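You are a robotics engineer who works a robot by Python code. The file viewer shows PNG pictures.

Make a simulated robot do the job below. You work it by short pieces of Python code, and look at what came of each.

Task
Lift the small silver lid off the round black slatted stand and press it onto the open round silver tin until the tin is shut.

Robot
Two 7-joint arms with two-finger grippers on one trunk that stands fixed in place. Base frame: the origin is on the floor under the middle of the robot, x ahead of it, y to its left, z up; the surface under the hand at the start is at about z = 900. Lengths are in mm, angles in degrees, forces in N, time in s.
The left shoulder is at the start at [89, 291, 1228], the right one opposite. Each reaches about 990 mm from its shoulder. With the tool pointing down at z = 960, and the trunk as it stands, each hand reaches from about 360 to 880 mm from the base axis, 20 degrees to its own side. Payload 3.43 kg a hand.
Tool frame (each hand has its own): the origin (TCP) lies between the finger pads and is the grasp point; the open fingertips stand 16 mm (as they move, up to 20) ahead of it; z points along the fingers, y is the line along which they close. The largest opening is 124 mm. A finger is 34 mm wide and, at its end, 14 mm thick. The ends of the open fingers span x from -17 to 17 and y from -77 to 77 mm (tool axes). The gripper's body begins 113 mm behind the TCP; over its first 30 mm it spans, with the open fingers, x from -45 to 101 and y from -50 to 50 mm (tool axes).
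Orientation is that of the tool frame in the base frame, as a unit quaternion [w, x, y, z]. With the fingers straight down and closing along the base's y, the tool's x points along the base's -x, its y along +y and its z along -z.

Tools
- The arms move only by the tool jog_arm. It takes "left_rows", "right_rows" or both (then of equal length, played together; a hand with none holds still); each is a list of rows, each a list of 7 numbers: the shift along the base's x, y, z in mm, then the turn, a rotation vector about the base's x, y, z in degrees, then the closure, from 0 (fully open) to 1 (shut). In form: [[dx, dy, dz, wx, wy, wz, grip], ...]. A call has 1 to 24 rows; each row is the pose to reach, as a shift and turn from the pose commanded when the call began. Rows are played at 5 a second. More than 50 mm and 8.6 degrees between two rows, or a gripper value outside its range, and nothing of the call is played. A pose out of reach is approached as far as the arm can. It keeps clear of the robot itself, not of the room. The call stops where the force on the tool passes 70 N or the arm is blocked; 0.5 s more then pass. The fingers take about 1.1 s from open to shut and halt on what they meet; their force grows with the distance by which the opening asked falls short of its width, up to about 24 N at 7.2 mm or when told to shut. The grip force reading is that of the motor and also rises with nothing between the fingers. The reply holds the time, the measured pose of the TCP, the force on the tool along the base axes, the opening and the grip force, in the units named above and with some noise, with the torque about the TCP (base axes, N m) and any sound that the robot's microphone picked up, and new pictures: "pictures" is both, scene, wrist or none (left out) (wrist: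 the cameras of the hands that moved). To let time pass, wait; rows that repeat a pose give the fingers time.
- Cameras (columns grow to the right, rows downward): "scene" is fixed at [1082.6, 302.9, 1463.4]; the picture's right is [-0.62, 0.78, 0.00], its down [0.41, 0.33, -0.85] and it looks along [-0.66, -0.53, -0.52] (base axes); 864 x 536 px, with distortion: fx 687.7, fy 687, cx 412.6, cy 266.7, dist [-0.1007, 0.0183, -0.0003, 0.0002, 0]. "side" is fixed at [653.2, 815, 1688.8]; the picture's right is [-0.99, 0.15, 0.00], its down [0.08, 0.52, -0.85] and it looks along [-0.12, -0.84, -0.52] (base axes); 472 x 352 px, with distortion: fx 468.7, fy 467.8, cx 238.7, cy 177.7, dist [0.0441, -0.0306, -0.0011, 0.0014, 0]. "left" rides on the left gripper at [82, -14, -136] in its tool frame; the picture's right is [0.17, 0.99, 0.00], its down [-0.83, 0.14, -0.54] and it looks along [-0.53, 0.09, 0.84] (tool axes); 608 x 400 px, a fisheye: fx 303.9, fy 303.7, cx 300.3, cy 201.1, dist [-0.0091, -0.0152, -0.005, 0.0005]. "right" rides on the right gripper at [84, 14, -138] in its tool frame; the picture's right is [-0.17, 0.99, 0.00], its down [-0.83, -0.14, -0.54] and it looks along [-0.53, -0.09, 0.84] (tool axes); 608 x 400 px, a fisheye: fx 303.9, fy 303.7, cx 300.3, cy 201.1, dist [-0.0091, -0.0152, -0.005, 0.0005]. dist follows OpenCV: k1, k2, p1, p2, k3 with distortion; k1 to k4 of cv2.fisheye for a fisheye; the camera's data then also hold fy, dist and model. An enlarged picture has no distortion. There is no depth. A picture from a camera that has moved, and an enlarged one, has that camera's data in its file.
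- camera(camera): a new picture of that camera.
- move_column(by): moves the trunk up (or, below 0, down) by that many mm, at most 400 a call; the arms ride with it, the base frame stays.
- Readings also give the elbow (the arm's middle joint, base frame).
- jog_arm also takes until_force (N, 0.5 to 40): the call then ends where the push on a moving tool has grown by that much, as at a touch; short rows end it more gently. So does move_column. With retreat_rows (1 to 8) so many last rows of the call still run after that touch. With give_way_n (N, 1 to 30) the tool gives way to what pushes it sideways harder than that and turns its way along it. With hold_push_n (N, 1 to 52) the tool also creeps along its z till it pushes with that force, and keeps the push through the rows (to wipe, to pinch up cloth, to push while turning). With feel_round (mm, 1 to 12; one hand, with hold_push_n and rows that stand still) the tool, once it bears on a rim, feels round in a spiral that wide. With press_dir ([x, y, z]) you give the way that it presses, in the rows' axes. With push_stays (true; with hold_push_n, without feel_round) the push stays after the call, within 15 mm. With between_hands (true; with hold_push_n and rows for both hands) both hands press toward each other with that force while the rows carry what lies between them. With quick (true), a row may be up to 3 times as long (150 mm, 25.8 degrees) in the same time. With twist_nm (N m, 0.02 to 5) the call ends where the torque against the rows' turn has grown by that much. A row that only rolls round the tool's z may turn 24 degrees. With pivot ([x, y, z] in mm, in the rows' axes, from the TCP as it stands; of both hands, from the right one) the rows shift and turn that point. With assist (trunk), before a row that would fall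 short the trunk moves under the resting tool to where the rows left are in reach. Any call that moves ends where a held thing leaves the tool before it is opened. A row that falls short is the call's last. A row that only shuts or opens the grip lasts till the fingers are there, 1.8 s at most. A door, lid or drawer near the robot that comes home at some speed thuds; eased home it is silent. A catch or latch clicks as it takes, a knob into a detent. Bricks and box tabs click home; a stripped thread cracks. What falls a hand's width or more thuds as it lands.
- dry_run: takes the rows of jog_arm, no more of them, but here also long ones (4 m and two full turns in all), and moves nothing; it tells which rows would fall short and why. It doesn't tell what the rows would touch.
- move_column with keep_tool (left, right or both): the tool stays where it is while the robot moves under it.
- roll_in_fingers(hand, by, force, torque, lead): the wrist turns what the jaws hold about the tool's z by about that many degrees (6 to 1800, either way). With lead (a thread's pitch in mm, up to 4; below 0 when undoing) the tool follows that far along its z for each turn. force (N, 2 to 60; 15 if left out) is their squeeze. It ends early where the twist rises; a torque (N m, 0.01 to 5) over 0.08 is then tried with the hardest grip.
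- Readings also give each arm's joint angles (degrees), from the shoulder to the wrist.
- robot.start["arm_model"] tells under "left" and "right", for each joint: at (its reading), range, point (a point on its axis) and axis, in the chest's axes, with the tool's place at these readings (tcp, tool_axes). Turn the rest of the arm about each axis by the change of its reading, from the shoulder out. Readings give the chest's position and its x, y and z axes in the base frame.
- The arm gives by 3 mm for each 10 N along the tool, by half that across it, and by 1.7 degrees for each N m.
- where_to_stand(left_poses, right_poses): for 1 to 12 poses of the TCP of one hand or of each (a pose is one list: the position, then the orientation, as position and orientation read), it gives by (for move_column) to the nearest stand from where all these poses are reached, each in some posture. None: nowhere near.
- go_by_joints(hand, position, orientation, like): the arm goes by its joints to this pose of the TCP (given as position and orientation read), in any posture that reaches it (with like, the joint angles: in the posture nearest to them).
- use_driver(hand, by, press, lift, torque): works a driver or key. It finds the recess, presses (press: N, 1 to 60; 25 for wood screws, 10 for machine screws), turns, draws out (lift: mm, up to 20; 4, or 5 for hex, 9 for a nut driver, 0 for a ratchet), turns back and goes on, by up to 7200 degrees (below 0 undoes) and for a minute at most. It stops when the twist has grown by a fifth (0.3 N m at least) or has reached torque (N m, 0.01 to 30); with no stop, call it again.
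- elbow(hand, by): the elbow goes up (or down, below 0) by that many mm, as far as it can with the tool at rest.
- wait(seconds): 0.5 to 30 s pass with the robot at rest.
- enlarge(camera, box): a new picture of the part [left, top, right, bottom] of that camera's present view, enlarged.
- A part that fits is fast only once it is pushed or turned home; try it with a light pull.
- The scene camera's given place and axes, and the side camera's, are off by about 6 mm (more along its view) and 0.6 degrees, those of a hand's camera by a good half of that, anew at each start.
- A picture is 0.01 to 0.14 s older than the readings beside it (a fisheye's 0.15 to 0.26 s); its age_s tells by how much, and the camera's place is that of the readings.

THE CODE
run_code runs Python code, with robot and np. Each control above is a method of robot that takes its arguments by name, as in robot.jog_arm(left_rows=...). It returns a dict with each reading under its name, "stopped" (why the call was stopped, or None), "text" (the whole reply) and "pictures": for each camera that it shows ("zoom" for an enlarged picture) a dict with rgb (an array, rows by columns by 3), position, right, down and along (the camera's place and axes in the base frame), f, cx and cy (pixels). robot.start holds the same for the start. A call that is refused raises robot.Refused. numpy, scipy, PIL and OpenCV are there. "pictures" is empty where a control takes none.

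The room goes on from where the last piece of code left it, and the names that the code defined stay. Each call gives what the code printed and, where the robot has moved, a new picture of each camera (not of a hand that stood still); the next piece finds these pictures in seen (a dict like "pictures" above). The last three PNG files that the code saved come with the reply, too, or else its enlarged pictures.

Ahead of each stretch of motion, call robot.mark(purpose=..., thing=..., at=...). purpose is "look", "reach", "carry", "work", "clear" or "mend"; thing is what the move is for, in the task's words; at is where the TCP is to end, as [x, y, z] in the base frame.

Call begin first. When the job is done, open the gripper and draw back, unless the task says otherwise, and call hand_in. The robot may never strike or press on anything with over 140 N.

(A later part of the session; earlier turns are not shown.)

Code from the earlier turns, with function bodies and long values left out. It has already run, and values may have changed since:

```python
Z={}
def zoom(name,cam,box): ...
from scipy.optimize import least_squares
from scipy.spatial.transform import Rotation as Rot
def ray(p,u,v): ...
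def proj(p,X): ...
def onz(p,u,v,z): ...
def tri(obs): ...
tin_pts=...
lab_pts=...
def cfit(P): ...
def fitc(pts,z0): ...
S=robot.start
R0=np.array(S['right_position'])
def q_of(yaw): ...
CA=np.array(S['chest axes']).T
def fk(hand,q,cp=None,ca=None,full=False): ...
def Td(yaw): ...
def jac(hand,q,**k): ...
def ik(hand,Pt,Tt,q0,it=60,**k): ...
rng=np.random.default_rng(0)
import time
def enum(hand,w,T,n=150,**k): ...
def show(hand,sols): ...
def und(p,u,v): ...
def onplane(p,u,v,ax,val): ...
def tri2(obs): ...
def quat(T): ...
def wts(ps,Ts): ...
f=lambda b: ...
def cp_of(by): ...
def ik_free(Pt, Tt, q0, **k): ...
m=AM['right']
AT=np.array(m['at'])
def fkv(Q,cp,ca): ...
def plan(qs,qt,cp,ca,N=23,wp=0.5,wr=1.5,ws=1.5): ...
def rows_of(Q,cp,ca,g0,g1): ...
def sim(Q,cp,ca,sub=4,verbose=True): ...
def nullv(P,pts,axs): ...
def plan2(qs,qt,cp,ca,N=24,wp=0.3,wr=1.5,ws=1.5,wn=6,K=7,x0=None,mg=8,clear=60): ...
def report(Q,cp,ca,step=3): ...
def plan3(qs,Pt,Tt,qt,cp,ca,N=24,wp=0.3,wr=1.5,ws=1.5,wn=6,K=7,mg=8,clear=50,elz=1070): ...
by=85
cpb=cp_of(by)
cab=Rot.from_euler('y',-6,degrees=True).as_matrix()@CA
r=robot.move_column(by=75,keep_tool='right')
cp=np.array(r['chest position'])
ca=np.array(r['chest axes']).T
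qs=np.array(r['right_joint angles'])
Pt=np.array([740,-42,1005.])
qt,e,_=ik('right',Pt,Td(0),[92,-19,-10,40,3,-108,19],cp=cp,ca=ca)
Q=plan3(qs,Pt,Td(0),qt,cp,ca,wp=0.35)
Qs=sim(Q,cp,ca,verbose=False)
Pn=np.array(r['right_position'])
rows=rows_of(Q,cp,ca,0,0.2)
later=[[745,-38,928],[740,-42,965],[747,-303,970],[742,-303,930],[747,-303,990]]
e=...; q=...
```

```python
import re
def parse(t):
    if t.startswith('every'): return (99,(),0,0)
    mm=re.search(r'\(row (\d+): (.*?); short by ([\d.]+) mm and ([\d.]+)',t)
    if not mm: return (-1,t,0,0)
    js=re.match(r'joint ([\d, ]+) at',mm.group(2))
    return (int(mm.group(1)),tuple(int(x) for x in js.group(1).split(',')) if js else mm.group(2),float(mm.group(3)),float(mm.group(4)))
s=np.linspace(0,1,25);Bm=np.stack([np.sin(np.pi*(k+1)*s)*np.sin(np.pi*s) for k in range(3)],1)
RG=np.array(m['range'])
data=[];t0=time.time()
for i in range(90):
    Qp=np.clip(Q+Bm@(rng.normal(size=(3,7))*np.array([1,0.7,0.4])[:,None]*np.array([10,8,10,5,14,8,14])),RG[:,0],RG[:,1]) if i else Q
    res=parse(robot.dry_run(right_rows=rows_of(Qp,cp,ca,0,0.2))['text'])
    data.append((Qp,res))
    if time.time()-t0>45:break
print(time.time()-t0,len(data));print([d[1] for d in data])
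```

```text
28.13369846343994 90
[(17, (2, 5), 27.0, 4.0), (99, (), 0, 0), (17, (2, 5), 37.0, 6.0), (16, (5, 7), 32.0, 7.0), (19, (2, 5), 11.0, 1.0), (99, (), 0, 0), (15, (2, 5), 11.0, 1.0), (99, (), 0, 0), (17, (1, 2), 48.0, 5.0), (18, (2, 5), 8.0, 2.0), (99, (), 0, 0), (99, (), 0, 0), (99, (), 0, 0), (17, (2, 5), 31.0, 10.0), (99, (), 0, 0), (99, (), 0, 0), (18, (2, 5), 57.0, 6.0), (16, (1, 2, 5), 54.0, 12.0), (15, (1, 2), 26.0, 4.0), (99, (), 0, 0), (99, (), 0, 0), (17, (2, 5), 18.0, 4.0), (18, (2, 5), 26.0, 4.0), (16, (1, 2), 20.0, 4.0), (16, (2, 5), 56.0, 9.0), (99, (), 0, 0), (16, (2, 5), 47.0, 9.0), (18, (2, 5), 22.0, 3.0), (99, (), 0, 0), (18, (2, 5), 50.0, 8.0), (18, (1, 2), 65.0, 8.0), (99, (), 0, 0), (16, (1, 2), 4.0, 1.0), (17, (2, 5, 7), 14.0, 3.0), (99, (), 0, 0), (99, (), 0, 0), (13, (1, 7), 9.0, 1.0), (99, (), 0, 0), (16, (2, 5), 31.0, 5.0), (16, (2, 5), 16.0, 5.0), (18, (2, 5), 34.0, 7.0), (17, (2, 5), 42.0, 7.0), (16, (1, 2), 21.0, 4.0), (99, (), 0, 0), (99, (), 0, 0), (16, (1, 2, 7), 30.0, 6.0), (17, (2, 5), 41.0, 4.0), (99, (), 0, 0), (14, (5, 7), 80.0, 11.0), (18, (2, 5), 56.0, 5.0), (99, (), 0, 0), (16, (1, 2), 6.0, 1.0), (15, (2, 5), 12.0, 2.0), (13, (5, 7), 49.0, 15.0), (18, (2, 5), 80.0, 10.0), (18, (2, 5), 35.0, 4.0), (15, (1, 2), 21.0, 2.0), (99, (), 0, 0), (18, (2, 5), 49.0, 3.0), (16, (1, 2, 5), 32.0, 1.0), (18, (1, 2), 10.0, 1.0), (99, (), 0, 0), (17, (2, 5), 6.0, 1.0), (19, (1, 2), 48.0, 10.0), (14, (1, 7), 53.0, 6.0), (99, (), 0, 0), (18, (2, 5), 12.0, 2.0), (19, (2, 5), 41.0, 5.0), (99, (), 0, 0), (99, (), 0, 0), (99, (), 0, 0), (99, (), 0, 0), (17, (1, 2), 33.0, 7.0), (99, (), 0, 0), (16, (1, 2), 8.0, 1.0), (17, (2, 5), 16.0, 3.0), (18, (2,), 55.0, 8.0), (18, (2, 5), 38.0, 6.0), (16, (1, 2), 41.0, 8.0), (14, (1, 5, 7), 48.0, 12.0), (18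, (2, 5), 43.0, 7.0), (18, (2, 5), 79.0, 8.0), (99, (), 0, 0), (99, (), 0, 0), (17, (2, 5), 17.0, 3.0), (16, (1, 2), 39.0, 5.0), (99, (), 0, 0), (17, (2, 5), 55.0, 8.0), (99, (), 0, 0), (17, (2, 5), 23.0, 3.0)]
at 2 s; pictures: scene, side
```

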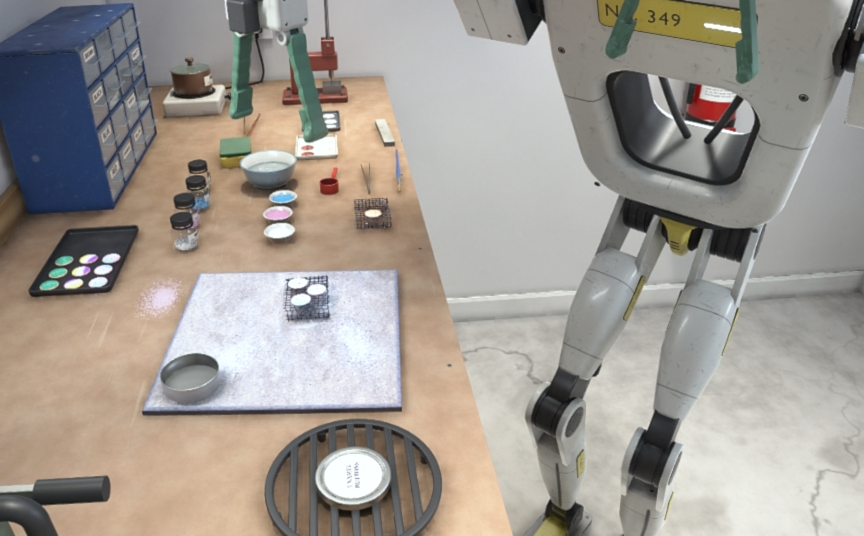

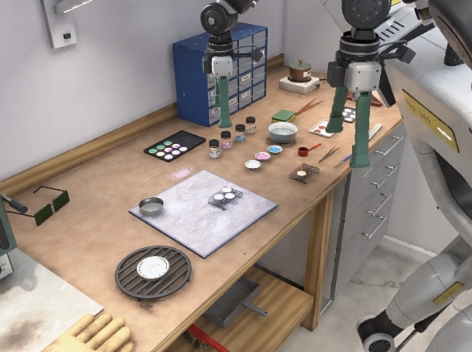

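```python
def poses_of(Qs_):
    Ps=[];Ts=[]
    for Q_ in Qs_:
        P,T,_,_=fkv(Q_,cp,ca);Ps.append(P);Ts.append(T)
    return np.array(Ps),np.array(Ts)
def simv(Ps,Ts,q0,pull=None,sub=2,it=3):
    n=len(Ps);q=np.tile(q0,(n,1)).astype(float);out=[q.copy()];err=[np.zeros(n)]
    for i in range(1,Ps.shape[1]):
        dr=Rot.from_matrix(Ts[:,i]@Ts[:,i-1].transpose(0,2,1)).as_rotvec()
        for k in range(1,sub+1):
            Pt_=Ps[:,i-1]+(Ps[:,i]-Ps[:,i-1])*k/sub;Tt_=Rot.from_rotvec(dr*k/sub).as_matrix()@Ts[:,i-1]
            for j in range(it):
                P,T,pts,axs=fkv(q,cp,ca)
                J=np.concatenate([np.cross(axs,P[:,None]-pts)*np.pi/180,axs*10],2).transpose(0,2,1)
                e=np.c_[Pt_-P,10*np.degrees(Rot.from_matrix(Tt_@T.transpose(0,2,1)).as_rotvec())]
                z=pull(q,pts,axs)/sub if (pull and j==0) else np.zeros_like(q)
                act=np.ones_like(q)
                for _ in range(2):
                    Ja=J*act[:,None,:];za=z*act
                    dq=za+np.einsum('nij,ni->nj',Ja,np.linalg.solve(Ja@Ja.transpose(0,2,1)+0.05*np.eye(6),(e-np.einsum('nij,nj->ni',Ja,za))[...,None])[...,0])
                    act*=~(((q>=RG[:,1]-1e-6)&(dq>0))|((q<=RG[:,0]+1e-6)&(dq<0)))
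                dq*=np.minimum(1,12/np.maximum(1e-9,np.abs(dq).max(1)))[:,None]
                q=np.clip(q+dq,RG[:,0],RG[:,1])
        out.append(q.copy());err.append(np.linalg.norm(fkv(q,cp,ca)[0]-Pt_,axis=1))
    return np.stack(out,1),np.stack(err,1)
Ps,Ts=poses_of([d[0] for d in data]);ok=np.array([d[1][0]==99 for d in data]);fr=np.array([d[1][0] for d in data])
MID=RG.mean(1);HALF=(RG[:,1]-RG[:,0])/2
def elg(q,pts,axs,d):
    g=np.zeros_like(q);g[:,:3]=np.cross(axs[:,:3],pts[:,3:4]-pts[:,:3])@np.array(d)/385;return g
models={'none':None}
for k in (0.005,0.01,0.02,0.04,0.08):
    models['start%g'%k]=lambda q,p,a,k=k:k*(AT-q)
    models['mid%g'%k]=lambda q,p,a,k=k:k*(MID-q)
for k in (1,2,4,8):
    models['lim%g'%k]=lambda q,p,a,k=k:-k*((q-MID)/HALF)**3
    models['up%g'%k]=lambda q,p,a,k=k:k/2*elg(q,p,a,[0,0,1])
t0=time.time()
for n,f_ in models.items():
    o,e=simv(Ps,Ts,qs,f_)
    okm=(e[:,-1]<5);frm=np.where(okm,99,(e>3).argmax(1));both=~ok&~okm
    print(n,'agree',(okm==ok).mean().round(2),'pass',okm.sum(),ok.sum(),'row diff',np.abs(frm-fr)[both].mean().round(2) if both.any() else None)
print(time.time()-t0)
```

```text
none agree 0.8 pass 48 32 row diff 0.07
start0.005 agree 0.81 pass 47 32 row diff 0.07
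mid0.005 agree 0.76 pass 54 32 row diff 0.25
start0.01 agree 0.82 pass 46 32 row diff 0.09
mid0.01 agree 0.7 pass 59 32 row diff 0.06
start0.02 agree 0.83 pass 45 32 row diff 0.09
mid0.02 agree 0.57 pass 71 32 row diff 0.21
start0.04 agree 0.87 pass 42 32 row diff 0.09
mid0.04 agree 0.43 pass 83 32 row diff 0.29
start0.08 agree 0.91 pass 36 32 row diff 0.08
mid0.08 agree 0.38 pass 88 32 row diff 0.0
lim1 agree 0.79 pass 49 32 row diff 0.08
up1 agree 0.8 pass 50 32 row diff 0.1
lim2 agree 0.79 pass 51 32 row diff 0.08
up2 agree 0.74 pass 55 32 row diff 0.06
lim4 agree 0.73 pass 56 32 row diff 0.06
up4 agree 0.71 pass 58 32 row diff 0.25
lim8 agree 0.71 pass 58 32 row diff 0.44
up8 agree 0.59 pass 69 32 row diff 0.1
2.9372856616973877
at 2 s; pictures: none, as the robot has not moved
```

```python
models={}
for k in (0.08,0.1,0.13,0.16,0.2,0.3,0.45):
    models['start%g'%k]=lambda q,p,a,k=k:k*(AT-q)
    models['qs%g'%k]=lambda q,p,a,k=k:k*(qs-q)
for k in (1,2,4,8):
    models['down%g'%k]=lambda q,p,a,k=k:-k*elg(q,p,a,[0,0,1])
    models['out%g'%k]=lambda q,p,a,k=k:2*k*elg(q,p,a,[0,-1,0])
js=[d[1][1] for d in data]
for n,f_ in models.items():
    o,e=simv(Ps,Ts,qs,f_)
    okm=(e[:,-1]<5);frm=np.where(okm,99,(e>3).argmax(1));both=~ok&~okm
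    print(n,'agree',(okm==ok).mean().round(2),'pass',okm.sum(),ok.sum(),'row diff',np.abs(frm-fr)[both].mean().round(2) if both.any() else None)
```

```text
start0.08 agree 0.91 pass 36 32 row diff 0.08
qs0.08 agree 0.92 pass 29 32 row diff 0.05
start0.1 agree 0.91 pass 34 32 row diff 0.08
qs0.1 agree 0.91 pass 28 32 row diff 0.05
start0.13 agree 0.92 pass 31 32 row diff 0.07
qs0.13 agree 0.87 pass 20 32 row diff 0.05
start0.16 agree 0.91 pass 28 32 row diff 0.07
qs0.16 agree 0.84 pass 18 32 row diff 0.05
start0.2 agree 0.86 pass 21 32 row diff 0.07
qs0.2 agree 0.79 pass 13 32 row diff 0.05
start0.3 agree 0.83 pass 17 32 row diff 0.07
qs0.3 agree 0.69 pass 4 32 row diff 0.05
start0.45 agree 0.74 pass 9 32 row diff 0.1
qs0.45 agree 0.66 pass 1 32 row diff 0.07
down1 agree 0.84 pass 44 32 row diff 0.07
out1 agree 0.84 pass 44 32 row diff 0.07
down2 agree 0.87 pass 42 32 row diff 0.09
out2 agree 0.91 pass 38 32 row diff 0.08
down4 agree 0.94 pass 31 32 row diff 0.16
out4 agree 0.96 pass 28 32 row diff 0.19
down8 agree 0.9 pass 23 32 row diff 0.05
out8 agree 0.82 pass 16 32 row diff 0.07
at 2 s; pictures: none, as the robot has not moved
```

```python
ens=[None,models['start0.3'],models['qs0.2'],models['down4'],models['out8']]
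Bk=np.stack([np.sin(np.pi*(k+1)*s) for k in range(4)],1)
def cost(Qc,det=False):
    Ps,Ts=poses_of(Qc);n=len(Qc)
    dP=np.linalg.norm(np.diff(Ps,axis=1),axis=2)
    dR=np.degrees(Rot.from_matrix((Ts[:,1:]@Ts[:,:-1].transpose(0,1,3,2)).reshape(-1,3,3)).magnitude()).reshape(n,-1)
    cam=Ps+Ts@np.array([84,14,-138.])
    c=0.09*(dP**2).sum(1)+2*(dR**2).sum(1)+300*(np.maximum(0,dR-8.2)**2).sum(1)+20*(np.maximum(0,dP-46)**2).sum(1)+0.3*(np.diff(Ps,2,axis=1)**2).sum((1,2))
    c+=(np.maximum(0,1030-cam[...,2])**2).sum(1)+(np.maximum(0,1005+35*np.minimum(1,(1-s)*3)-Ps[...,2])**2).sum(1)
    for f_ in ens:
        o,e=simv(Ps,Ts,qs,f_,sub=1,it=4)
        el=fkv(o.reshape(-1,7),cp,ca)[2][:,3].reshape(n,-1,3)
        c+=2000*(e.max(1)>3)+0.2*(np.maximum(0,1055-el[...,2])**2).sum(1)+0.15*np.minimum(15000,(np.diff(o,axis=1)**2).sum((1,2)))
        if det: print(o[0,12].round(),o[0,-1].round(),'err',e[0].max().round(1),'elbow low',el[0][el[0][:,2].argmin()].round(),'max dq',np.abs(np.diff(o[0],axis=0)).max().round())
    return c
mu=np.zeros((4,7));sg=np.array([1,0.7,0.4,0.25])[:,None]*np.array([4,4,4,3,6,4,6.])
t0=time.time();g=0
while time.time()-t0<40:
    X=mu+sg*rng.normal(size=(160,4,7));Qc=[np.clip(Q+Bk@x,RG[:,0],RG[:,1]) for x in X]
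    c=cost(Qc);idx=c.argsort()[:24];sg=0.7*sg+0.3*np.sqrt(((X[idx]-mu)**2).mean(0));mu=X[idx].mean(0);g+=1
print(g,c.min())
Qb=np.clip(Q+Bk@mu,RG[:,0],RG[:,1]);report(Qb,cp,ca,2);print(cost([Qb],True))
rows=rows_of(Qb,cp,ca,0,0.2);rows[-1]=[*map(float,Pt-Pn),0,0,0,0.2]
print(robot.dry_run(right_rows=rows)['text'])
print(robot.dry_run(right_rows=rows[1::2]+[[*map(float,np.array(w)-Pn),0,0,0,0.2] for w in later])['text'])
print([parse(robot.dry_run(right_rows=rows_of(np.clip(Qb+Bm@(rng.normal(size=(3,7))*2),RG[:,0],RG[:,1]),cp,ca,0,0.2))['text'])[0] for i in range(10)])
```

```text
50 9448.503349289898
len 679.0 44.0 rot 151.0 8.3
   [ -9. 144.  41. 107. -67.  37. 150.] [ 529. -347. 1178.] [-0. -0. -1.] el [ 284. -497. 1554.] wr [ 530. -347. 1423.] cam [ 445. -333. 1316.]
   [ -3. 129.  38. 118. -63.  22. 145.] [ 519. -391. 1154.] [ 0.19  0.08 -0.98] el [ 225. -578. 1513.] wr [ 471. -409. 1394.] cam [ 409. -393. 1273.]
   [  5. 109.  33. 128. -62.   6. 135.] [ 510. -424. 1134.] [ 0.42  0.16 -0.89] el [ 153. -648. 1426.] wr [ 406. -464. 1352.] cam [ 374. -440. 1221.]
   [  9.  90.  29. 135. -62. -11. 125.] [ 514. -433. 1104.] [ 0.63  0.19 -0.76] el [ 106. -676. 1308.] wr [ 361. -480. 1289.] cam [ 362. -452. 1155.]
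   [  9.  75.  25. 138. -55. -28. 114.] [ 526. -428. 1076.] [ 0.78  0.16 -0.61] el [  75. -666. 1210.] wr [ 336. -466. 1226.] cam [ 365. -436. 1096.]
   [ 13.  62.  14. 138. -42. -43.  96.] [ 549. -417. 1060.] [ 0.87  0.08 -0.48] el [  64. -635. 1127.] wr [ 335. -436. 1177.] cam [ 388. -410. 1054.]
   [ 30.  50.  -5. 133. -32. -58.  77.] [ 605. -387. 1051.] [ 0.9  -0.02 -0.43] el [ 119. -586. 1057.] wr [ 383. -383. 1155.] cam [ 445. -369. 1034.]
   [ 51.  41. -24. 122. -27. -74.  66.] [ 678. -342. 1049.] [ 0.87 -0.13 -0.47] el [ 224. -531. 1040.] wr [ 464. -309. 1164.] cam [ 519. -314. 1038.]
   [ 66.  29. -36. 108. -23. -88.  62.] [ 732. -299. 1046.] [ 0.79 -0.28 -0.55] el [ 311. -464. 1051.] wr [ 539. -229. 1181.] cam [ 577. -252. 1051.]
   [ 73.  15. -37.  94. -15. -98.  51.] [ 760. -229. 1037.] [ 0.65 -0.32 -0.68] el [ 363. -370. 1059.] wr [ 599. -150. 1204.] cam [ 611. -172. 1070.]
   [  77.   -0.  -30.   78.   -7. -103.   35.] [ 772. -152. 1028.] [ 0.48 -0.23 -0.85] el [ 390. -274. 1080.] wr [ 655.  -95. 1235.] cam [ 635. -106. 1101.]
   [  83.  -11.  -20.   60.   -2. -106.   23.] [ 769.  -95. 1016.] [ 0.25 -0.11 -0.96] el [ 405. -207. 1121.] wr [ 707.  -69. 1251.] cam [ 653.  -67. 1126.]
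   [  91.  -19.  -10.   43.    3. -108.   18.] [ 740.  -42. 1005.] [ 0.  0. -1.] el [ 414. -164. 1170.] wr [ 740.  -42. 1250.] cam [ 656.  -28. 1143.]
[ 30.  53.  -8. 133. -29. -58.  78.] [  92.  -19.   -1.   40.  -23. -108.   40.] err 0.0 elbow low [ 227. -536. 1046.] max dq 11.0
[ 32.  58. -13. 133. -24. -58.  80.] [105. -15.   1.  15. -54. -96.  69.] err 0.0 elbow low [ 357. -377. 1053.] max dq 20.0
[ 33.  59. -14. 133. -23. -58.  80.] [103. -16.   3.  19. -53. -99.  67.] err 0.1 elbow low [ 354. -383. 1053.] max dq 23.0
[ 31.  56. -10. 133. -26. -58.  79.] [  92.  -19.   -1.   40.  -23. -108.   39.] err 0.0 elbow low [ 228. -537. 1048.] max dq 12.0
[ 35.  63. -19. 133. -20. -57.  81.] [  94.  -18.    2.   37.  -32. -107.   47.] err 0.1 elbow low [ 349. -396. 1052.] max dq 23.0
[9427.11149474]
every row is in reach
every row is in reach
[99, 99, 99, 99, 99, 99, 99, 99, 99, 99]
at 2 s; pictures: scene, side
```

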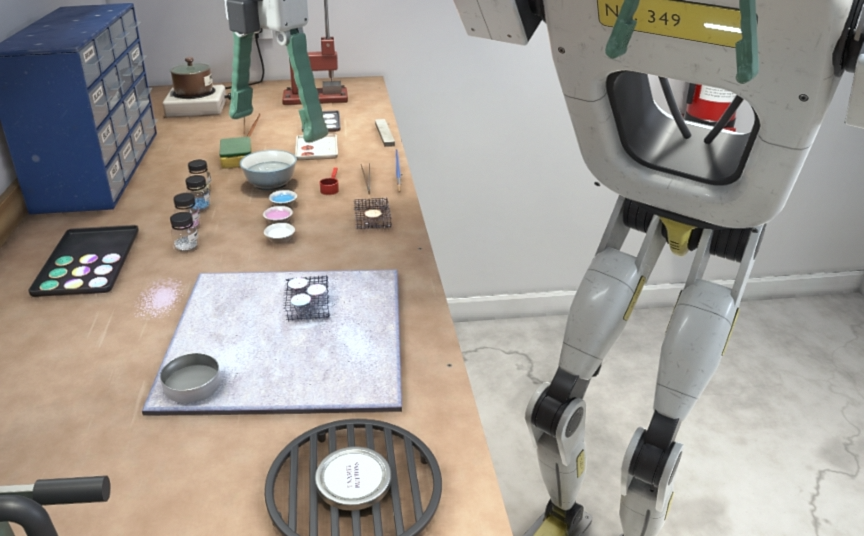

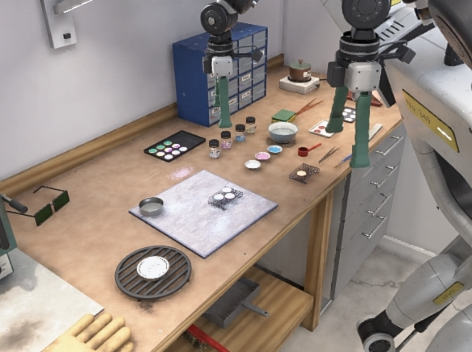

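```python
robot.mark(purpose='reach',thing='small silver lid',at=[740,-42,1005])
r=robot.jog_arm(right_rows=rows);print(r['text'])
```

```text
time_s: 7.5
left_position: [345.6, 77.5, 1290.7]
left_orientation: [0.0, 0.0, 1.0, 0.0]
left_force: [0.2, -0.4, 0.4]
left_ft_torque: [0.02, 0.01, -0.01]
left_gripper_width: 123.9
left_finger_force: 0.1
left_joint angles: [164.1, 16.6, -82.8, 118.1, -83.5, 49.5, -162.4]
left_elbow: [325.4, 371.9, 1583.1]
right_position: [742.7, -43.7, 1005.7]
right_orientation: [-0.002, -0.001, 1.0, 0.0]
right_force: [-0.2, -0.7, 0.1]
right_ft_torque: [0.01, 0.02, -0.01]
right_gripper_width: 100.1
right_finger_force: 0.1
right_joint angles: [92.1, -18.6, -1.8, 39.8, -20.0, -107.5, 36.8]
right_elbow: [418.7, -167.1, 1183.3]
right joints allow a turn about the tool's z of: [110.0, -240.0]
trunk travel left (down, up): [-459.0, 132.0]
chest position: [56.6, -0.1, 1312.1]
chest axes: [[0.8925, 0.0002, -0.451], [-0.0001, 1.0, 0.0001], [0.451, 0.0, 0.8925]]
at 8 s; pictures: scene, right, side
```

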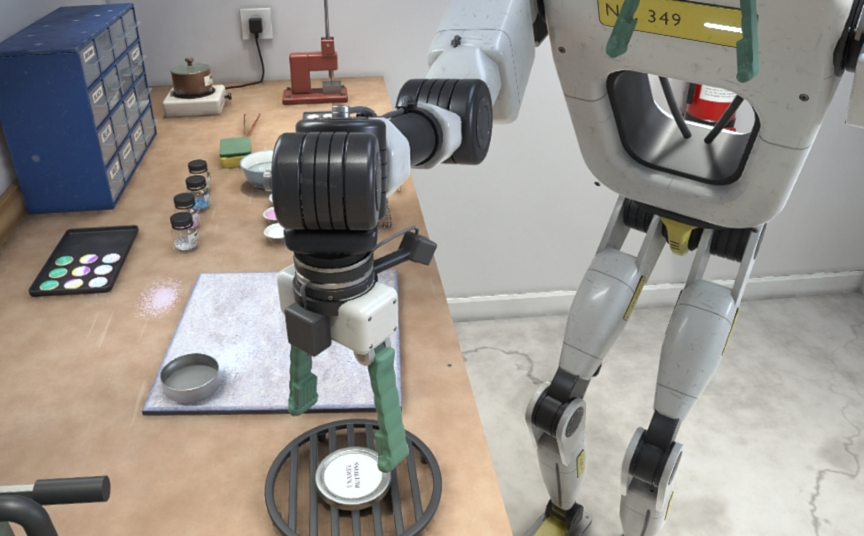

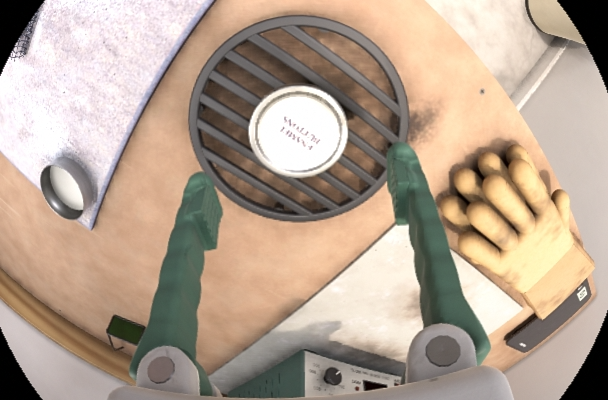

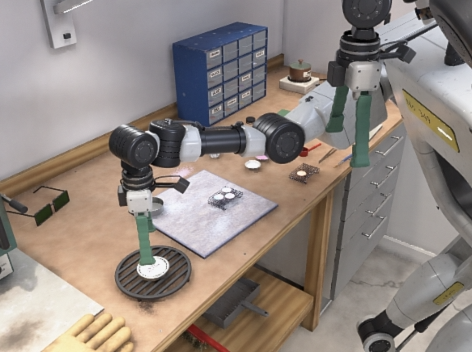

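```python
CMD=Pt.copy();r1=r
zoom('r2_lid','right',[238,72,358,192])
zoom('r2_tin','right',[25,145,115,240])
zoom('s2_lid','scene',[265,360,435,520])
```

```text
r2_lid {'position': array([ 656.9,  -28.5, 1145.6]), 'right': array([ 0.1629,  0.9866, -0.0014]), 'down': array([ 0.8337, -0.137 ,  0.535 ]), 'along': array([ 0.5276, -0.0883, -0.8449]), 'f': 1410.2, 'cx': 315.8, 'cy': 650.1, 'age_s': 0.202, 'rgb': (608, 608, 3)}
r2_tin {'position': array([ 656.9,  -28.5, 1145.6]), 'right': array([ 0.1629,  0.9866, -0.0014]), 'down': array([ 0.8337, -0.137 ,  0.535 ]), 'along': array([ 0.5276, -0.0883, -0.8449]), 'f': 925.1, 'cx': 1259.2, 'cy': 344.1, 'age_s': 0.202, 'rgb': (608, 608, 3)}
s2_lid {'position': array([1082.6,  302.9, 1463.4]), 'right': array([-0.625 ,  0.7806,  0.    ]), 'down': array([ 0.4092,  0.3276, -0.8516]), 'along': array([-0.6648, -0.5323, -0.5241]), 'f': 2242.8, 'cx': 640.2, 'cy': -305.4, 'age_s': 0.1, 'rgb': (538, 864, 3)}
at 8 s; pictures: r2_lid.png, r2_tin.png, s2_lid.png
```

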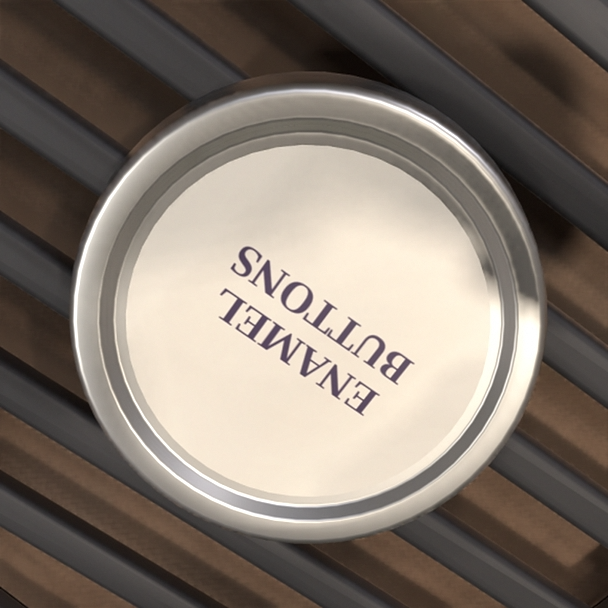

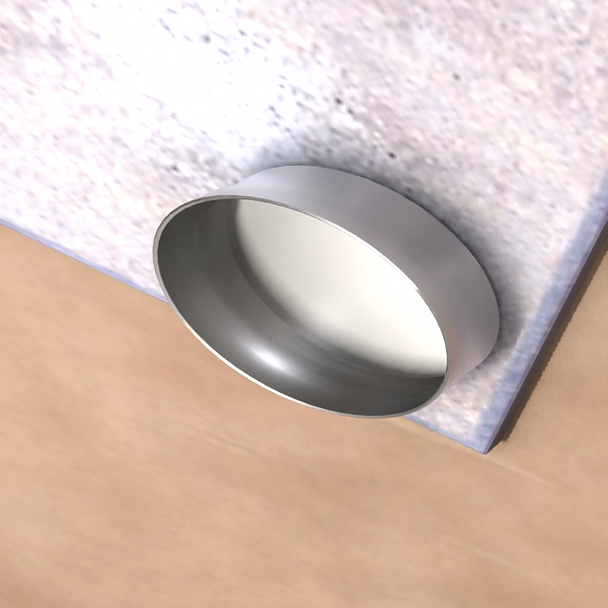

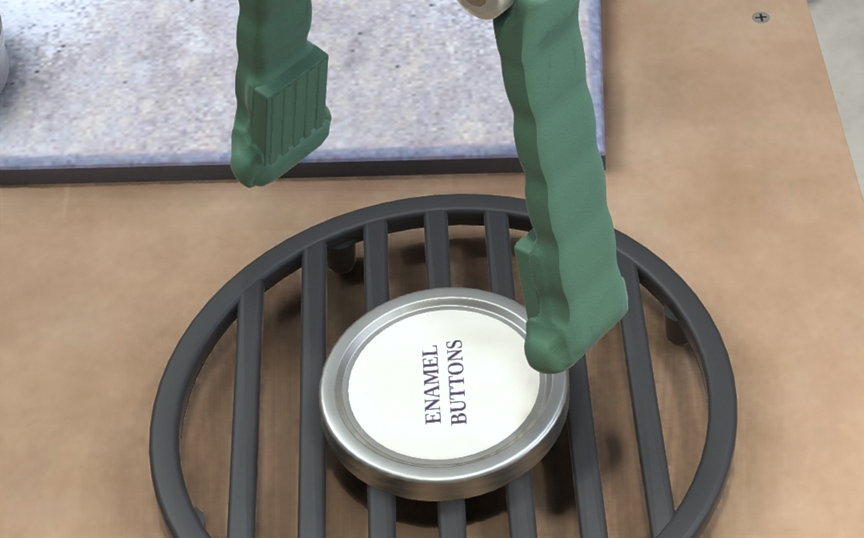

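```python
zoom('s2_fing','scene',[272,360,342,420])
zoom('r2_fL','right',[160,168,250,258])
zoom('r2_fR','right',[360,138,450,228])
```

```text
s2_fing {'position': array([1082.6,  302.9, 1463.4]), 'right': array([-0.625 ,  0.7806,  0.    ]), 'down': array([ 0.4092,  0.3276, -0.8516]), 'along': array([-0.6648, -0.5323, -0.5241]), 'f': 6037.5, 'cx': 1365.8, 'cy': -822.6, 'age_s': 0.1, 'rgb': (538, 864, 3)}
r2_fL {'position': array([ 656.9,  -28.5, 1145.6]), 'right': array([ 0.1629,  0.9866, -0.0014]), 'down': array([ 0.8337, -0.137 ,  0.535 ]), 'along': array([ 0.5276, -0.0883, -0.8449]), 'f': 1793.0, 'cx': 907.4, 'cy': 225.7, 'age_s': 0.202, 'rgb': (608, 608, 3)}
r2_fR {'position': array([ 656.9,  -28.5, 1145.6]), 'right': array([ 0.1629,  0.9866, -0.0014]), 'down': array([ 0.8337, -0.137 ,  0.535 ]), 'along': array([ 0.5276, -0.0883, -0.8449]), 'f': 1742.5, 'cx': -347.4, 'cy': 421.0, 'age_s': 0.202, 'rgb': (608, 608, 3)}
at 8 s; pictures: s2_fing.png, r2_fL.png, r2_fR.png
```

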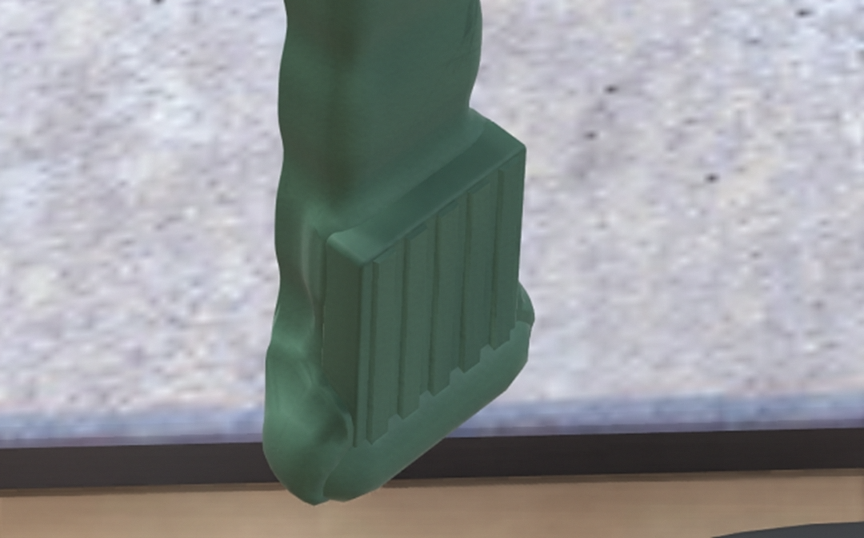

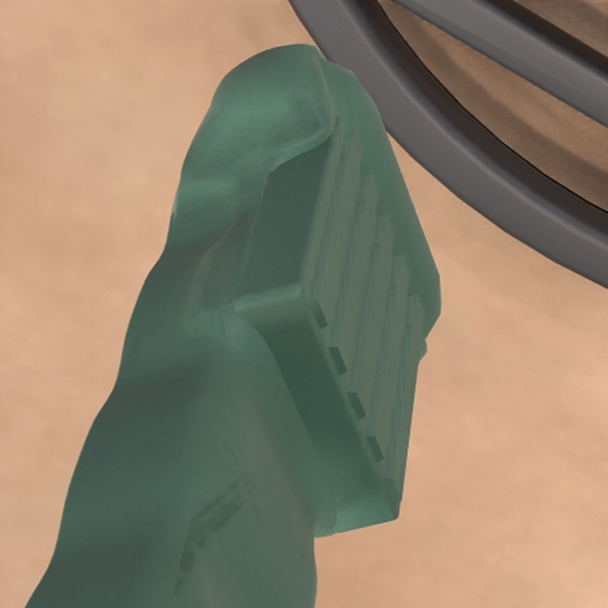

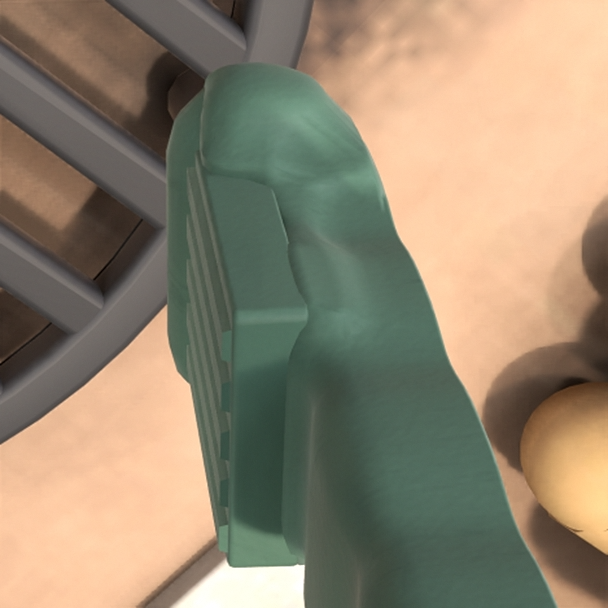

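```python
zoom('d2_fing','side',[110,225,190,285])
zoom('s2_fing2','scene',[340,420,430,490])
```

```text
d2_fing {'position': array([ 653.2,  815. , 1688.8]), 'right': array([-0.9893,  0.1462,  0.    ]), 'down': array([ 0.0765,  0.5174, -0.8523]), 'along': array([-0.1246, -0.8432, -0.523 ]), 'f': 2740.5, 'cx': 753.7, 'cy': -276.9, 'age_s': 0.085, 'rgb': (351, 472, 3)}
s2_fing2 {'position': array([1082.6,  302.9, 1463.4]), 'right': array([-0.625 ,  0.7806,  0.    ]), 'down': array([ 0.4092,  0.3276, -0.8516]), 'along': array([-0.6648, -0.5323, -0.5241]), 'f': 5137.5, 'cx': 640.6, 'cy': -1152.7, 'age_s': 0.1, 'rgb': (538, 864, 3)}
at 8 s; pictures: d2_fing.png, s2_fing2.png
```

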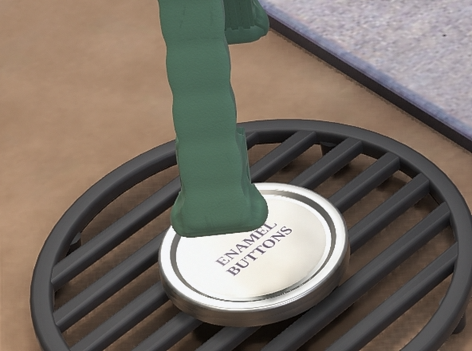

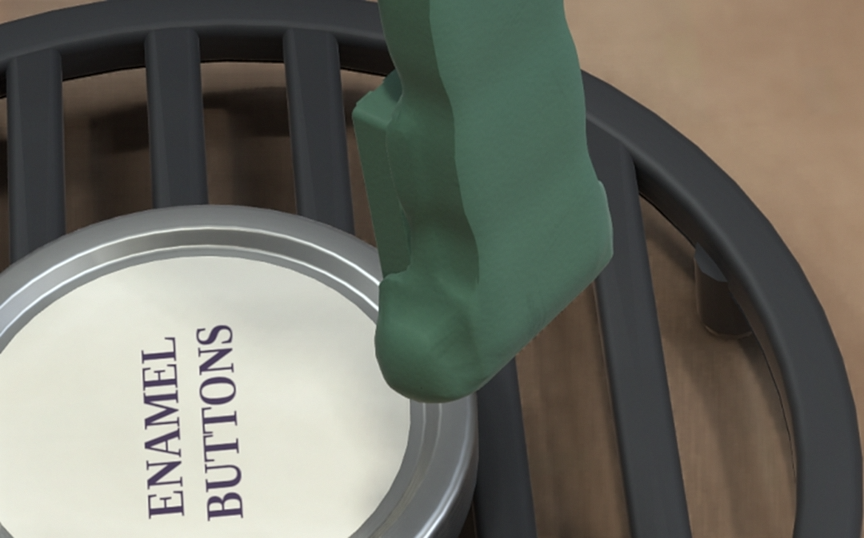

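```python
rc=robot.camera(camera='right');print(rc['text']);print({k:v for k,v in rc['pictures']['right'].items() if k!='rgb'})
tin_pts['r2_tin']=[(153,250),(165,217),(200,198),(240,196),(300,210),(360,238),(415,285),(442,332),(448,370),(435,401),(400,416),(360,418),(300,403),(240,371),(190,328),(162,286)]
lab_pts['r2_lid']=[(126,320),(140,255),(180,197),(240,157),(310,145),(380,159),(440,199),(480,260),(491,320),(478,385),(440,443),(380,485),(310,497),(240,483),(180,442),(140,385)]
tinbot={'s_tin':[(320,392),(360,410),(410,415),(470,407),(530,381),(575,346),(600,305)],'r_tin':[(160,222),(200,182),(250,158),(305,150),(360,158),(400,178)],
 'r2_tin':[(270,169),(310,165),(360,177),(410,202),(460,241),(490,285),(499,320)],'d_tin':[(150,228),(180,243),(220,248),(270,240),(310,219)]}
lidbot={'s_lid':[(300,372),(340,398),(390,412),(430,414),(480,406),(530,385),(570,353)],'d_lid':[(130,246),(170,273),(220,281),(280,272),(330,243),(355,212)],'r2_lid':[(180,110),(240,80),(310,71),(380,82),(440,111)]}
lidtop={'s_lid':[(280,210),(320,163),(380,131),(440,122),(500,130),(560,160),(595,205)],'d_lid':[(120,163),(160,118),(210,97),(255,93),(300,100),(340,125)],'r2_lid':[(80,375),(120,457),(180,513),(250,538),(310,543),(380,531),(450,495),(510,430),(540,360)]}
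camof=lambda n:{'s':'scene','d':'side','r':'right','l':'left'}[n[0]]
# nominal right-camera mount in the tool frame (from the start picture)
p0=S['pictures']['right'];RC0=np.stack([p0['right'],p0['down'],p0['along']],1)
RM=Td(0).T@RC0;TM=np.array([84,14,-138.])
def toolpose(p):
    T=Rot.from_matrix(np.stack([p['right'],p['down'],p['along']],1)@RM.T).as_matrix();return p['position']-T@TM,T
for n in ('r_tin','r2_lid'):
    P_,T_=toolpose(Z[n]);print(P_,np.degrees(Rot.from_matrix(T_@Td(0).T).as_rotvec()))
def corr(p,c):
    R=np.stack([p['right'],p['down'],p['along']],1);R2=R@Rot.from_rotvec(np.radians(c[3:])).as_matrix()
    q=dict(p);q['position']=p['position']+R@c[:3];q['right'],q['down'],q['along']=R2.T;return q
pads=[('r_fL','r_tin',124,1,-1,329,297),('r_fL','r_tin',124,-1,-1,431,514),('r_fR','r_tin',124,1,1,219,333),('r_fR','r_tin',124,-1,1,204,569),
('r2_fL','r2_lid',100.1,1,-1,302,290),('r2_fL','r2_lid',100.1,-1,-1,398,518),('r2_fR','r2_lid',100.1,1,1,234,312),('r2_fR','r2_lid',100.1,-1,1,229,566),
('s_fing','r_tin',124,-1,-1,168,147),('s_fing','r_tin',124,1,-1,265,118),('s_fing','r_tin',124,-1,1,551,255),
('s2_fing','r2_lid',100.1,-1,-1,361,263),('s2_fing','r2_lid',100.1,1,-1,526,147),('s2_fing2','r2_lid',100.1,-1,1,353,111),('d2_fing','r2_lid',100.1,1,1,245,128)]
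corner=[('s_tin',172,462),('d_tin',52,200),('r_tin',275,501),('l_tin',369,368),('r2_tin',485,454)]
cams=['scene','side','right','left']
def unpack(x): return {c:x[6*i:6*i+6] for i,c in enumerate(cams)},x[24:]
def resid(x,det=False):
    C,y=unpack(x);out=[]
    tx,ty,tz,tr,tb,lx,ly,lz,lr,lR,lb,lt=y[:12];bc=y[12:15];pw,py,pz1,pz2=y[15:19]
    V={n:corr(Z[n],C[camof(n)]) for n in Z}
    def circ(pts,cx,cy,z,r,sg,tag):
        for n,ps in pts.items():
            P=np.array([onz(V[n],u,v,z) for u,v in ps]);e=np.hypot(P[:,0]-cx,P[:,1]-cy)-r
            out.extend(e/(sg*(0.6 if n=='r2_lid' else 2 if n in('r_lid','l_lid') else 1)))
            if det:print(tag,n,np.sqrt((e**2).mean()).round(2))
    circ(tin_pts,tx,ty,tz,tr,0.7,'tin');circ(tinbot,tx,ty,tb,tr,0.8,'tinb');circ(lab_pts,lx,ly,lz,lr,0.7,'lab');circ(lidbot,lx,ly,lb,lR,0.7,'lb');circ(lidtop,lx,ly,lt,lR,0.7,'lt')
    def pt(n,X,u,v,sg):
        e=(proj(V[n],X)[0]-[u,v])/V[n]['f']*((X-V[n]['position'])@V[n]['along']);out.extend(e/sg)
        if det:print(n,e.round(2))
    for n,u,v in corner: pt(n,bc,u,v,0.6)
    for n,ref,op,sx,sy,u,v in pads:
        P_,T_=toolpose(Z[ref]);pt(n,P_+T_@np.array([sx*pw,sy*(op/2+py),pz1 if op>110 else pz2]),u,v,0.2 if n[0]=='r' else 0.7)
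    for c in cams:
        k=1 if c in('scene','side') else 0.55
        out.extend(C[c]/(k*np.array([3.5,3.5,6,0.4,0.4,0.4])))
    return np.array(out)
x0=np.r_[np.zeros(24),747,-303,922,35,900,740,-42,918,29,37,910,918,814,-314,900,14,0,-15,-13]
sol=least_squares(resid,x0);C,y=unpack(sol.x);resid(sol.x,True)
sd_=np.sqrt(np.diag(np.linalg.inv(sol.jac.T@sol.jac)))
for c in cams:print(c,C[c].round(2))
for n,v,e in zip('tx ty tz tr tb lx ly lz lr lR lb lt bx by bz pw py pz1 pz2'.split(),y,sd_[24:]):print(n,round(v,2),'+-',round(e,2))
```

```text
taken
{'position': array([ 656.9,  -28.5, 1145.6]), 'right': array([ 0.1629,  0.9866, -0.0014]), 'down': array([ 0.8337, -0.137 ,  0.535 ]), 'along': array([ 0.5276, -0.0883, -0.8449]), 'f': 303.9, 'cx': 300.3, 'cy': 201.1, 'fy': 303.7, 'dist': array([-0.0091, -0.0152, -0.005 ,  0.0005]), 'model': 'fisheye', 'age_s': 0.202}
[ 528.4 -345.8 1180.2] [ 1.60554079e-15 -2.76497691e-15 -4.21457362e-15]
[ 740.07981588  -42.36843768 1007.09084988] [-0.07195317  0.36098415  0.20918538]
tin s_tin 0.27
tin d_tin 0.32
tin r_tin 0.19
tin l_tin 0.34
tin r2_tin 0.36
tinb s_tin 0.22
tinb r_tin 0.17
tinb r2_tin 0.33
tinb d_tin 0.26
lab s_lid 0.29
lab r_lid 0.94
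lab l_lid 0.71
lab r2_lid 0.24
lb s_lid 0.43
lb d_lid 0.17
lb r2_lid 0.24
lt s_lid 0.4
lt d_lid 0.54
lt r2_lid 0.42
s_tin [-0.21 -0.17]
d_tin [ 0.1  -0.45]
r_tin [-0.09 -0.39]
l_tin [ 0.33 -0.12]
r2_tin [0.22 0.3 ]
r_fL [-1.17 -0.32]
r_fL [-1.28 -0.51]
r_fR [ 1.35 -0.96]
r_fR [ 1.4  -0.84]
r2_fL [1.15 0.14]
r2_fL [1.32 0.42]
r2_fR [-1.37  1.01]
r2_fR [-1.33  0.85]
s_fing [-0.39  0.25]
s_fing [-1.    0.54]
s_fing [1.45 1.26]
s2_fing [-0.4   0.79]
s2_fing [-0.31  0.24]
s2_fing2 [-1.86 -0.23]
d2_fing [-1.04 -0.84]
scene [ 4.28 -0.77 16.85  0.43  0.33  0.08]
side [-3.14 -2.64  4.93 -0.22  0.03 -0.1 ]
right [-0.63 -2.35  2.23 -0.1   0.15 -0.15]
left [ 0.26  0.7  -6.58 -0.24 -0.18  0.22]
tx 740.36 +- 0.39
ty -301.14 +- 0.43
tz 929.02 +- 1.94
tr 34.61 +- 0.09
tb 909.24 +- 1.97
lx 732.96 +- 0.27
ly -42.87 +- 0.18
lz 924.91 +- 1.92
lr 29.07 +- 0.1
lR 37.77 +- 0.19
lb 917.05 +- 1.98
lt 925.56 +- 1.93
bx 806.47 +- 0.52
by -310.31 +- 0.61
bz 906.09 +- 2.03
pw 12.34 +- 0.09
py -4.41 +- 0.16
pz1 -17.83 +- 1.85
pz2 -18.36 +- 1.84
at 8 s; pictures: none, as the robot has not moved
```

```python
def resid(x,det=False):
    C,y=unpack(x);out=[]
    tx,ty,tz,tr,tb,lx,ly,lz,lr,lR,lb,lt=y[:12];bc=y[12:15];pw,py,pz1,pz2,py2=y[15:20];d0=y[20:26]
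    V={n:corr(Z[n],C[camof(n)]+(d0 if n in('r_tin','r_lid') else 0)) for n in Z}
    def circ(pts,cx,cy,z,r,sg,tag):
        for n,ps in pts.items():
            P=np.array([onz(V[n],u,v,z) for u,v in ps]);e=np.hypot(P[:,0]-cx,P[:,1]-cy)-r
            out.extend(e/(sg*(0.6 if n=='r2_lid' else 2 if n in('r_lid','l_lid') else 1)))
            if det:print(tag,n,np.sqrt((e**2).mean()).round(2),end='; ')
    circ(tin_pts,tx,ty,tz,tr,0.7,'tin');circ(tinbot,tx,ty,tb,tr,0.8,'tinb');circ(lab_pts,lx,ly,lz,lr,0.7,'lab');circ(lidbot,lx,ly,lb,lR,0.7,'lb');circ(lidtop,lx,ly,lt,lR,0.7,'lt')
    def pt(n,X,u,v,sg):
        e=(proj(V[n],X)[0]-[u,v])/V[n]['f']*((X-V[n]['position'])@V[n]['along']);out.extend(e/sg)
        if det:print(n,e.round(2),end='; ')
    for n,u,v in corner: pt(n,bc,u,v,0.6)
    for n,ref,op,sx,sy,u,v in pads:
        P_,T_=toolpose(Z[ref]);pt(n,P_+T_@np.array([sx*pw,sy*(op/2+(py if op>110 else py2)),pz1 if op>110 else pz2]),u,v,0.2 if n[0]=='r' else 1.0 if n=='s_fing' else 0.5)
    for c in cams:
        k=1 if c in('scene','side') else 0.55
        out.extend(C[c]/(k*np.array([3.5,3.5,7,0.4,0.4,0.4])))
    out.extend(d0/np.array([.7,.7,.7,.12,.12,.12]))
    return np.array(out)
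sol=least_squares(resid,np.r_[x0,0,np.zeros(6)]);C,y=unpack(sol.x);resid(sol.x,True);print()
sd_=np.sqrt(np.diag(np.linalg.inv(sol.jac.T@sol.jac)))
for c in cams:print(c,C[c].round(2))
for n,v,e in zip('tx ty tz tr tb lx ly lz lr lR lb lt bx by bz pw py pz1 pz2 py2'.split(),y,sd_[24:]):print(n,round(v,2),'+-',round(e,2))
print(y[20:].round(2))
V={n:corr(Z[n],C[camof(n)]) for n in Z}
P_,T_=toolpose(Z['r2_lid'])
# fingertip end
for yy in (53,57,61):
    X=onplane(V['d2_fing'],225,233,1,P_[1]+yy);print('tip silhouette side',T_.T@(X-P_))
for xx in (13,15,17):
    X=onplane(V['s2_fing'],315,504,0,P_[0]+xx);print('tip scene',T_.T@(X-P_))
    X=onplane(V['r2_fL'],312,44,0,P_[0]-xx);print('tip hand',T_.T@(X-P_))
```

```text
tin s_tin 0.17; tin d_tin 0.36; tin r_tin 0.16; tin l_tin 0.33; tin r2_tin 0.32; tinb s_tin 0.19; tinb r_tin 0.11; tinb r2_tin 0.28; tinb d_tin 0.29; lab s_lid 0.27; lab r_lid 0.68; lab l_lid 0.67; lab r2_lid 0.23; lb s_lid 0.33; lb d_lid 0.23; lb r2_lid 0.19; lt s_lid 0.23; lt d_lid 0.49; lt r2_lid 0.44; s_tin [0.01 0.  ]; d_tin [ 0.12 -0.37]; r_tin [-0.15 -0.19]; l_tin [ 0.22 -0.1 ]; r2_tin [0.18 0.3 ]; r_fL [0.05 0.1 ]; r_fL [0.03 0.03]; r_fR [ 0.   -0.19]; r_fR [0.07 0.05]; r2_fL [-0.13 -0.23]; r2_fL [ 0.01 -0.11]; r2_fR [-0.02  0.24]; r2_fR [ 0.04 -0.01]; s_fing [ 0.93 -0.1 ]; s_fing [-0.02  0.2 ]; s_fing [-0.29  0.16]; s2_fing [0.06 0.28]; s2_fing [-0.3  -0.06]; s2_fing2 [-0.19 -0.17]; d2_fing [-0.35 -0.41]; 
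scene [ 1.53 -2.74 12.03  0.23  0.56  0.14]
side [-2.77 -1.49  2.2  -0.22  0.01  0.01]
right [-0.35 -2.47  4.21 -0.14  0.06 -0.14]
left [ 0.25  0.45 -6.89 -0.2  -0.15  0.21]
tx 741.15 +- 0.4
ty -301.84 +- 0.59
tz 927.5 +- 2.19
tr 34.67 +- 0.1
tb 907.64 +- 2.23
lx 734.08 +- 0.28
ly -43.12 +- 0.2
lz 922.94 +- 2.14
lr 29.14 +- 0.12
lR 37.78 +- 0.21
lb 914.81 +- 2.17
lt 923.81 +- 2.16
bx 807.52 +- 0.56
by -311.22 +- 0.74
bz 904.39 +- 2.31
pw 12.19 +- 0.09
py -6.77 +- 0.22
pz1 -18.66 +- 1.98
pz2 -17.05 +- 1.98
py2 -3.34 +- 0.18
[ 0.12 -0.07  0.16  0.03 -0.01  0.04]
tip silhouette side [ 0.42314105 53.03751949 28.07600868]
tip silhouette side [ 0.84885443 57.03460761 24.52973055]
tip silhouette side [ 1.27456782 61.03169574 20.98345243]
tip scene [-12.93730644 -58.42703537  23.89773146]
tip hand [ 13.04370459 -58.22606045  26.90554411]
tip scene [-14.92753902 -55.94891664  20.9003647 ]
tip hand [ 15.06502743 -56.17545017  22.33838523]
tip scene [-16.9177716  -53.47079791  17.90299795]
tip hand [ 17.08635027 -54.12483989  17.77122635]
at 8 s; pictures: none, as the robot has not moved
```

```python
BA=y.copy()
def brief(r):
    print('stopped',r['stopped']);print('\n'.join(l for l in r['text'].split('\n') if not l.startswith(('left','chest axes','trunk'))))
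robot.mark(purpose='reach',thing='small silver lid',at=[735,-43,935])
r=robot.jog_arm(right_rows=[[-2,-0.2,-12,0,0,0,0.23],[-5,-0.6,-32,0,0,0,0.27],[-6,-0.7,-50,0,0,0,0.3],[-6,-0.7,-60,0,0,0,0.3],[-6,-0.7,-65,0,0,0,0.3]]);brief(r)
zoom('r3_lid','right',[200,85,400,285]);print(toolpose(Z['r3_lid'])[0])
zoom('s3_lid','scene',[283,420,423,536])
zoom('d3_lid','side',[122,244,184,290])
```

```text
stopped None
time_s: 9.0
right_position: [733.7, -45.7, 940.6]
right_orientation: [-0.002, -0.001, 1.0, 0.0]
right_force: [0.3, 0.0, -0.7]
right_ft_torque: [-0.03, 0.01, -0.01]
right_gripper_width: 87.2
right_finger_force: 0.1
right_joint angles: [86.9, -17.3, -5.0, 39.3, -19.9, -101.8, 37.0]
right_elbow: [407.7, -177.5, 1147.6]
right joints allow a turn about the tool's z of: [140.0, -240.0]
chest position: [56.6, -0.0, 1312.1]
r3_lid {'position': array([ 648.8,  -30.1, 1079.6]), 'right': array([ 1.636e-01,  9.865e-01, -2.000e-04]), 'down': array([ 0.8329, -0.138 ,  0.536 ]), 'along': array([ 0.5286, -0.0878, -0.8443]), 'f': 840.6, 'cx': 304.8, 'cy': 356.2, 'age_s': 0.203, 'rgb': (608, 608, 3)}
[732.15219495 -43.8873975  941.1864195 ]
s3_lid {'position': array([1082.6,  302.9, 1463.4]), 'right': array([-0.625 ,  0.7806,  0.    ]), 'down': array([ 0.4092,  0.3276, -0.8516]), 'along': array([-0.6648, -0.5323, -0.5241]), 'f': 3063.5, 'cx': 702.9, 'cy': -687.5, 'age_s': 0.068, 'rgb': (538, 864, 3)}
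d3_lid {'position': array([ 653.2,  815. , 1688.8]), 'right': array([-0.9893,  0.1462,  0.    ]), 'down': array([ 0.0765,  0.5174, -0.8523]), 'along': array([-0.1246, -0.8432, -0.523 ]), 'f': 3570.8, 'cx': 887.5, 'cy': -505.1, 'age_s': 0.052, 'rgb': (351, 472, 3)}
at 9 s; pictures: scene, right, side, r3_lid.png, s3_lid.png, d3_lid.png
```

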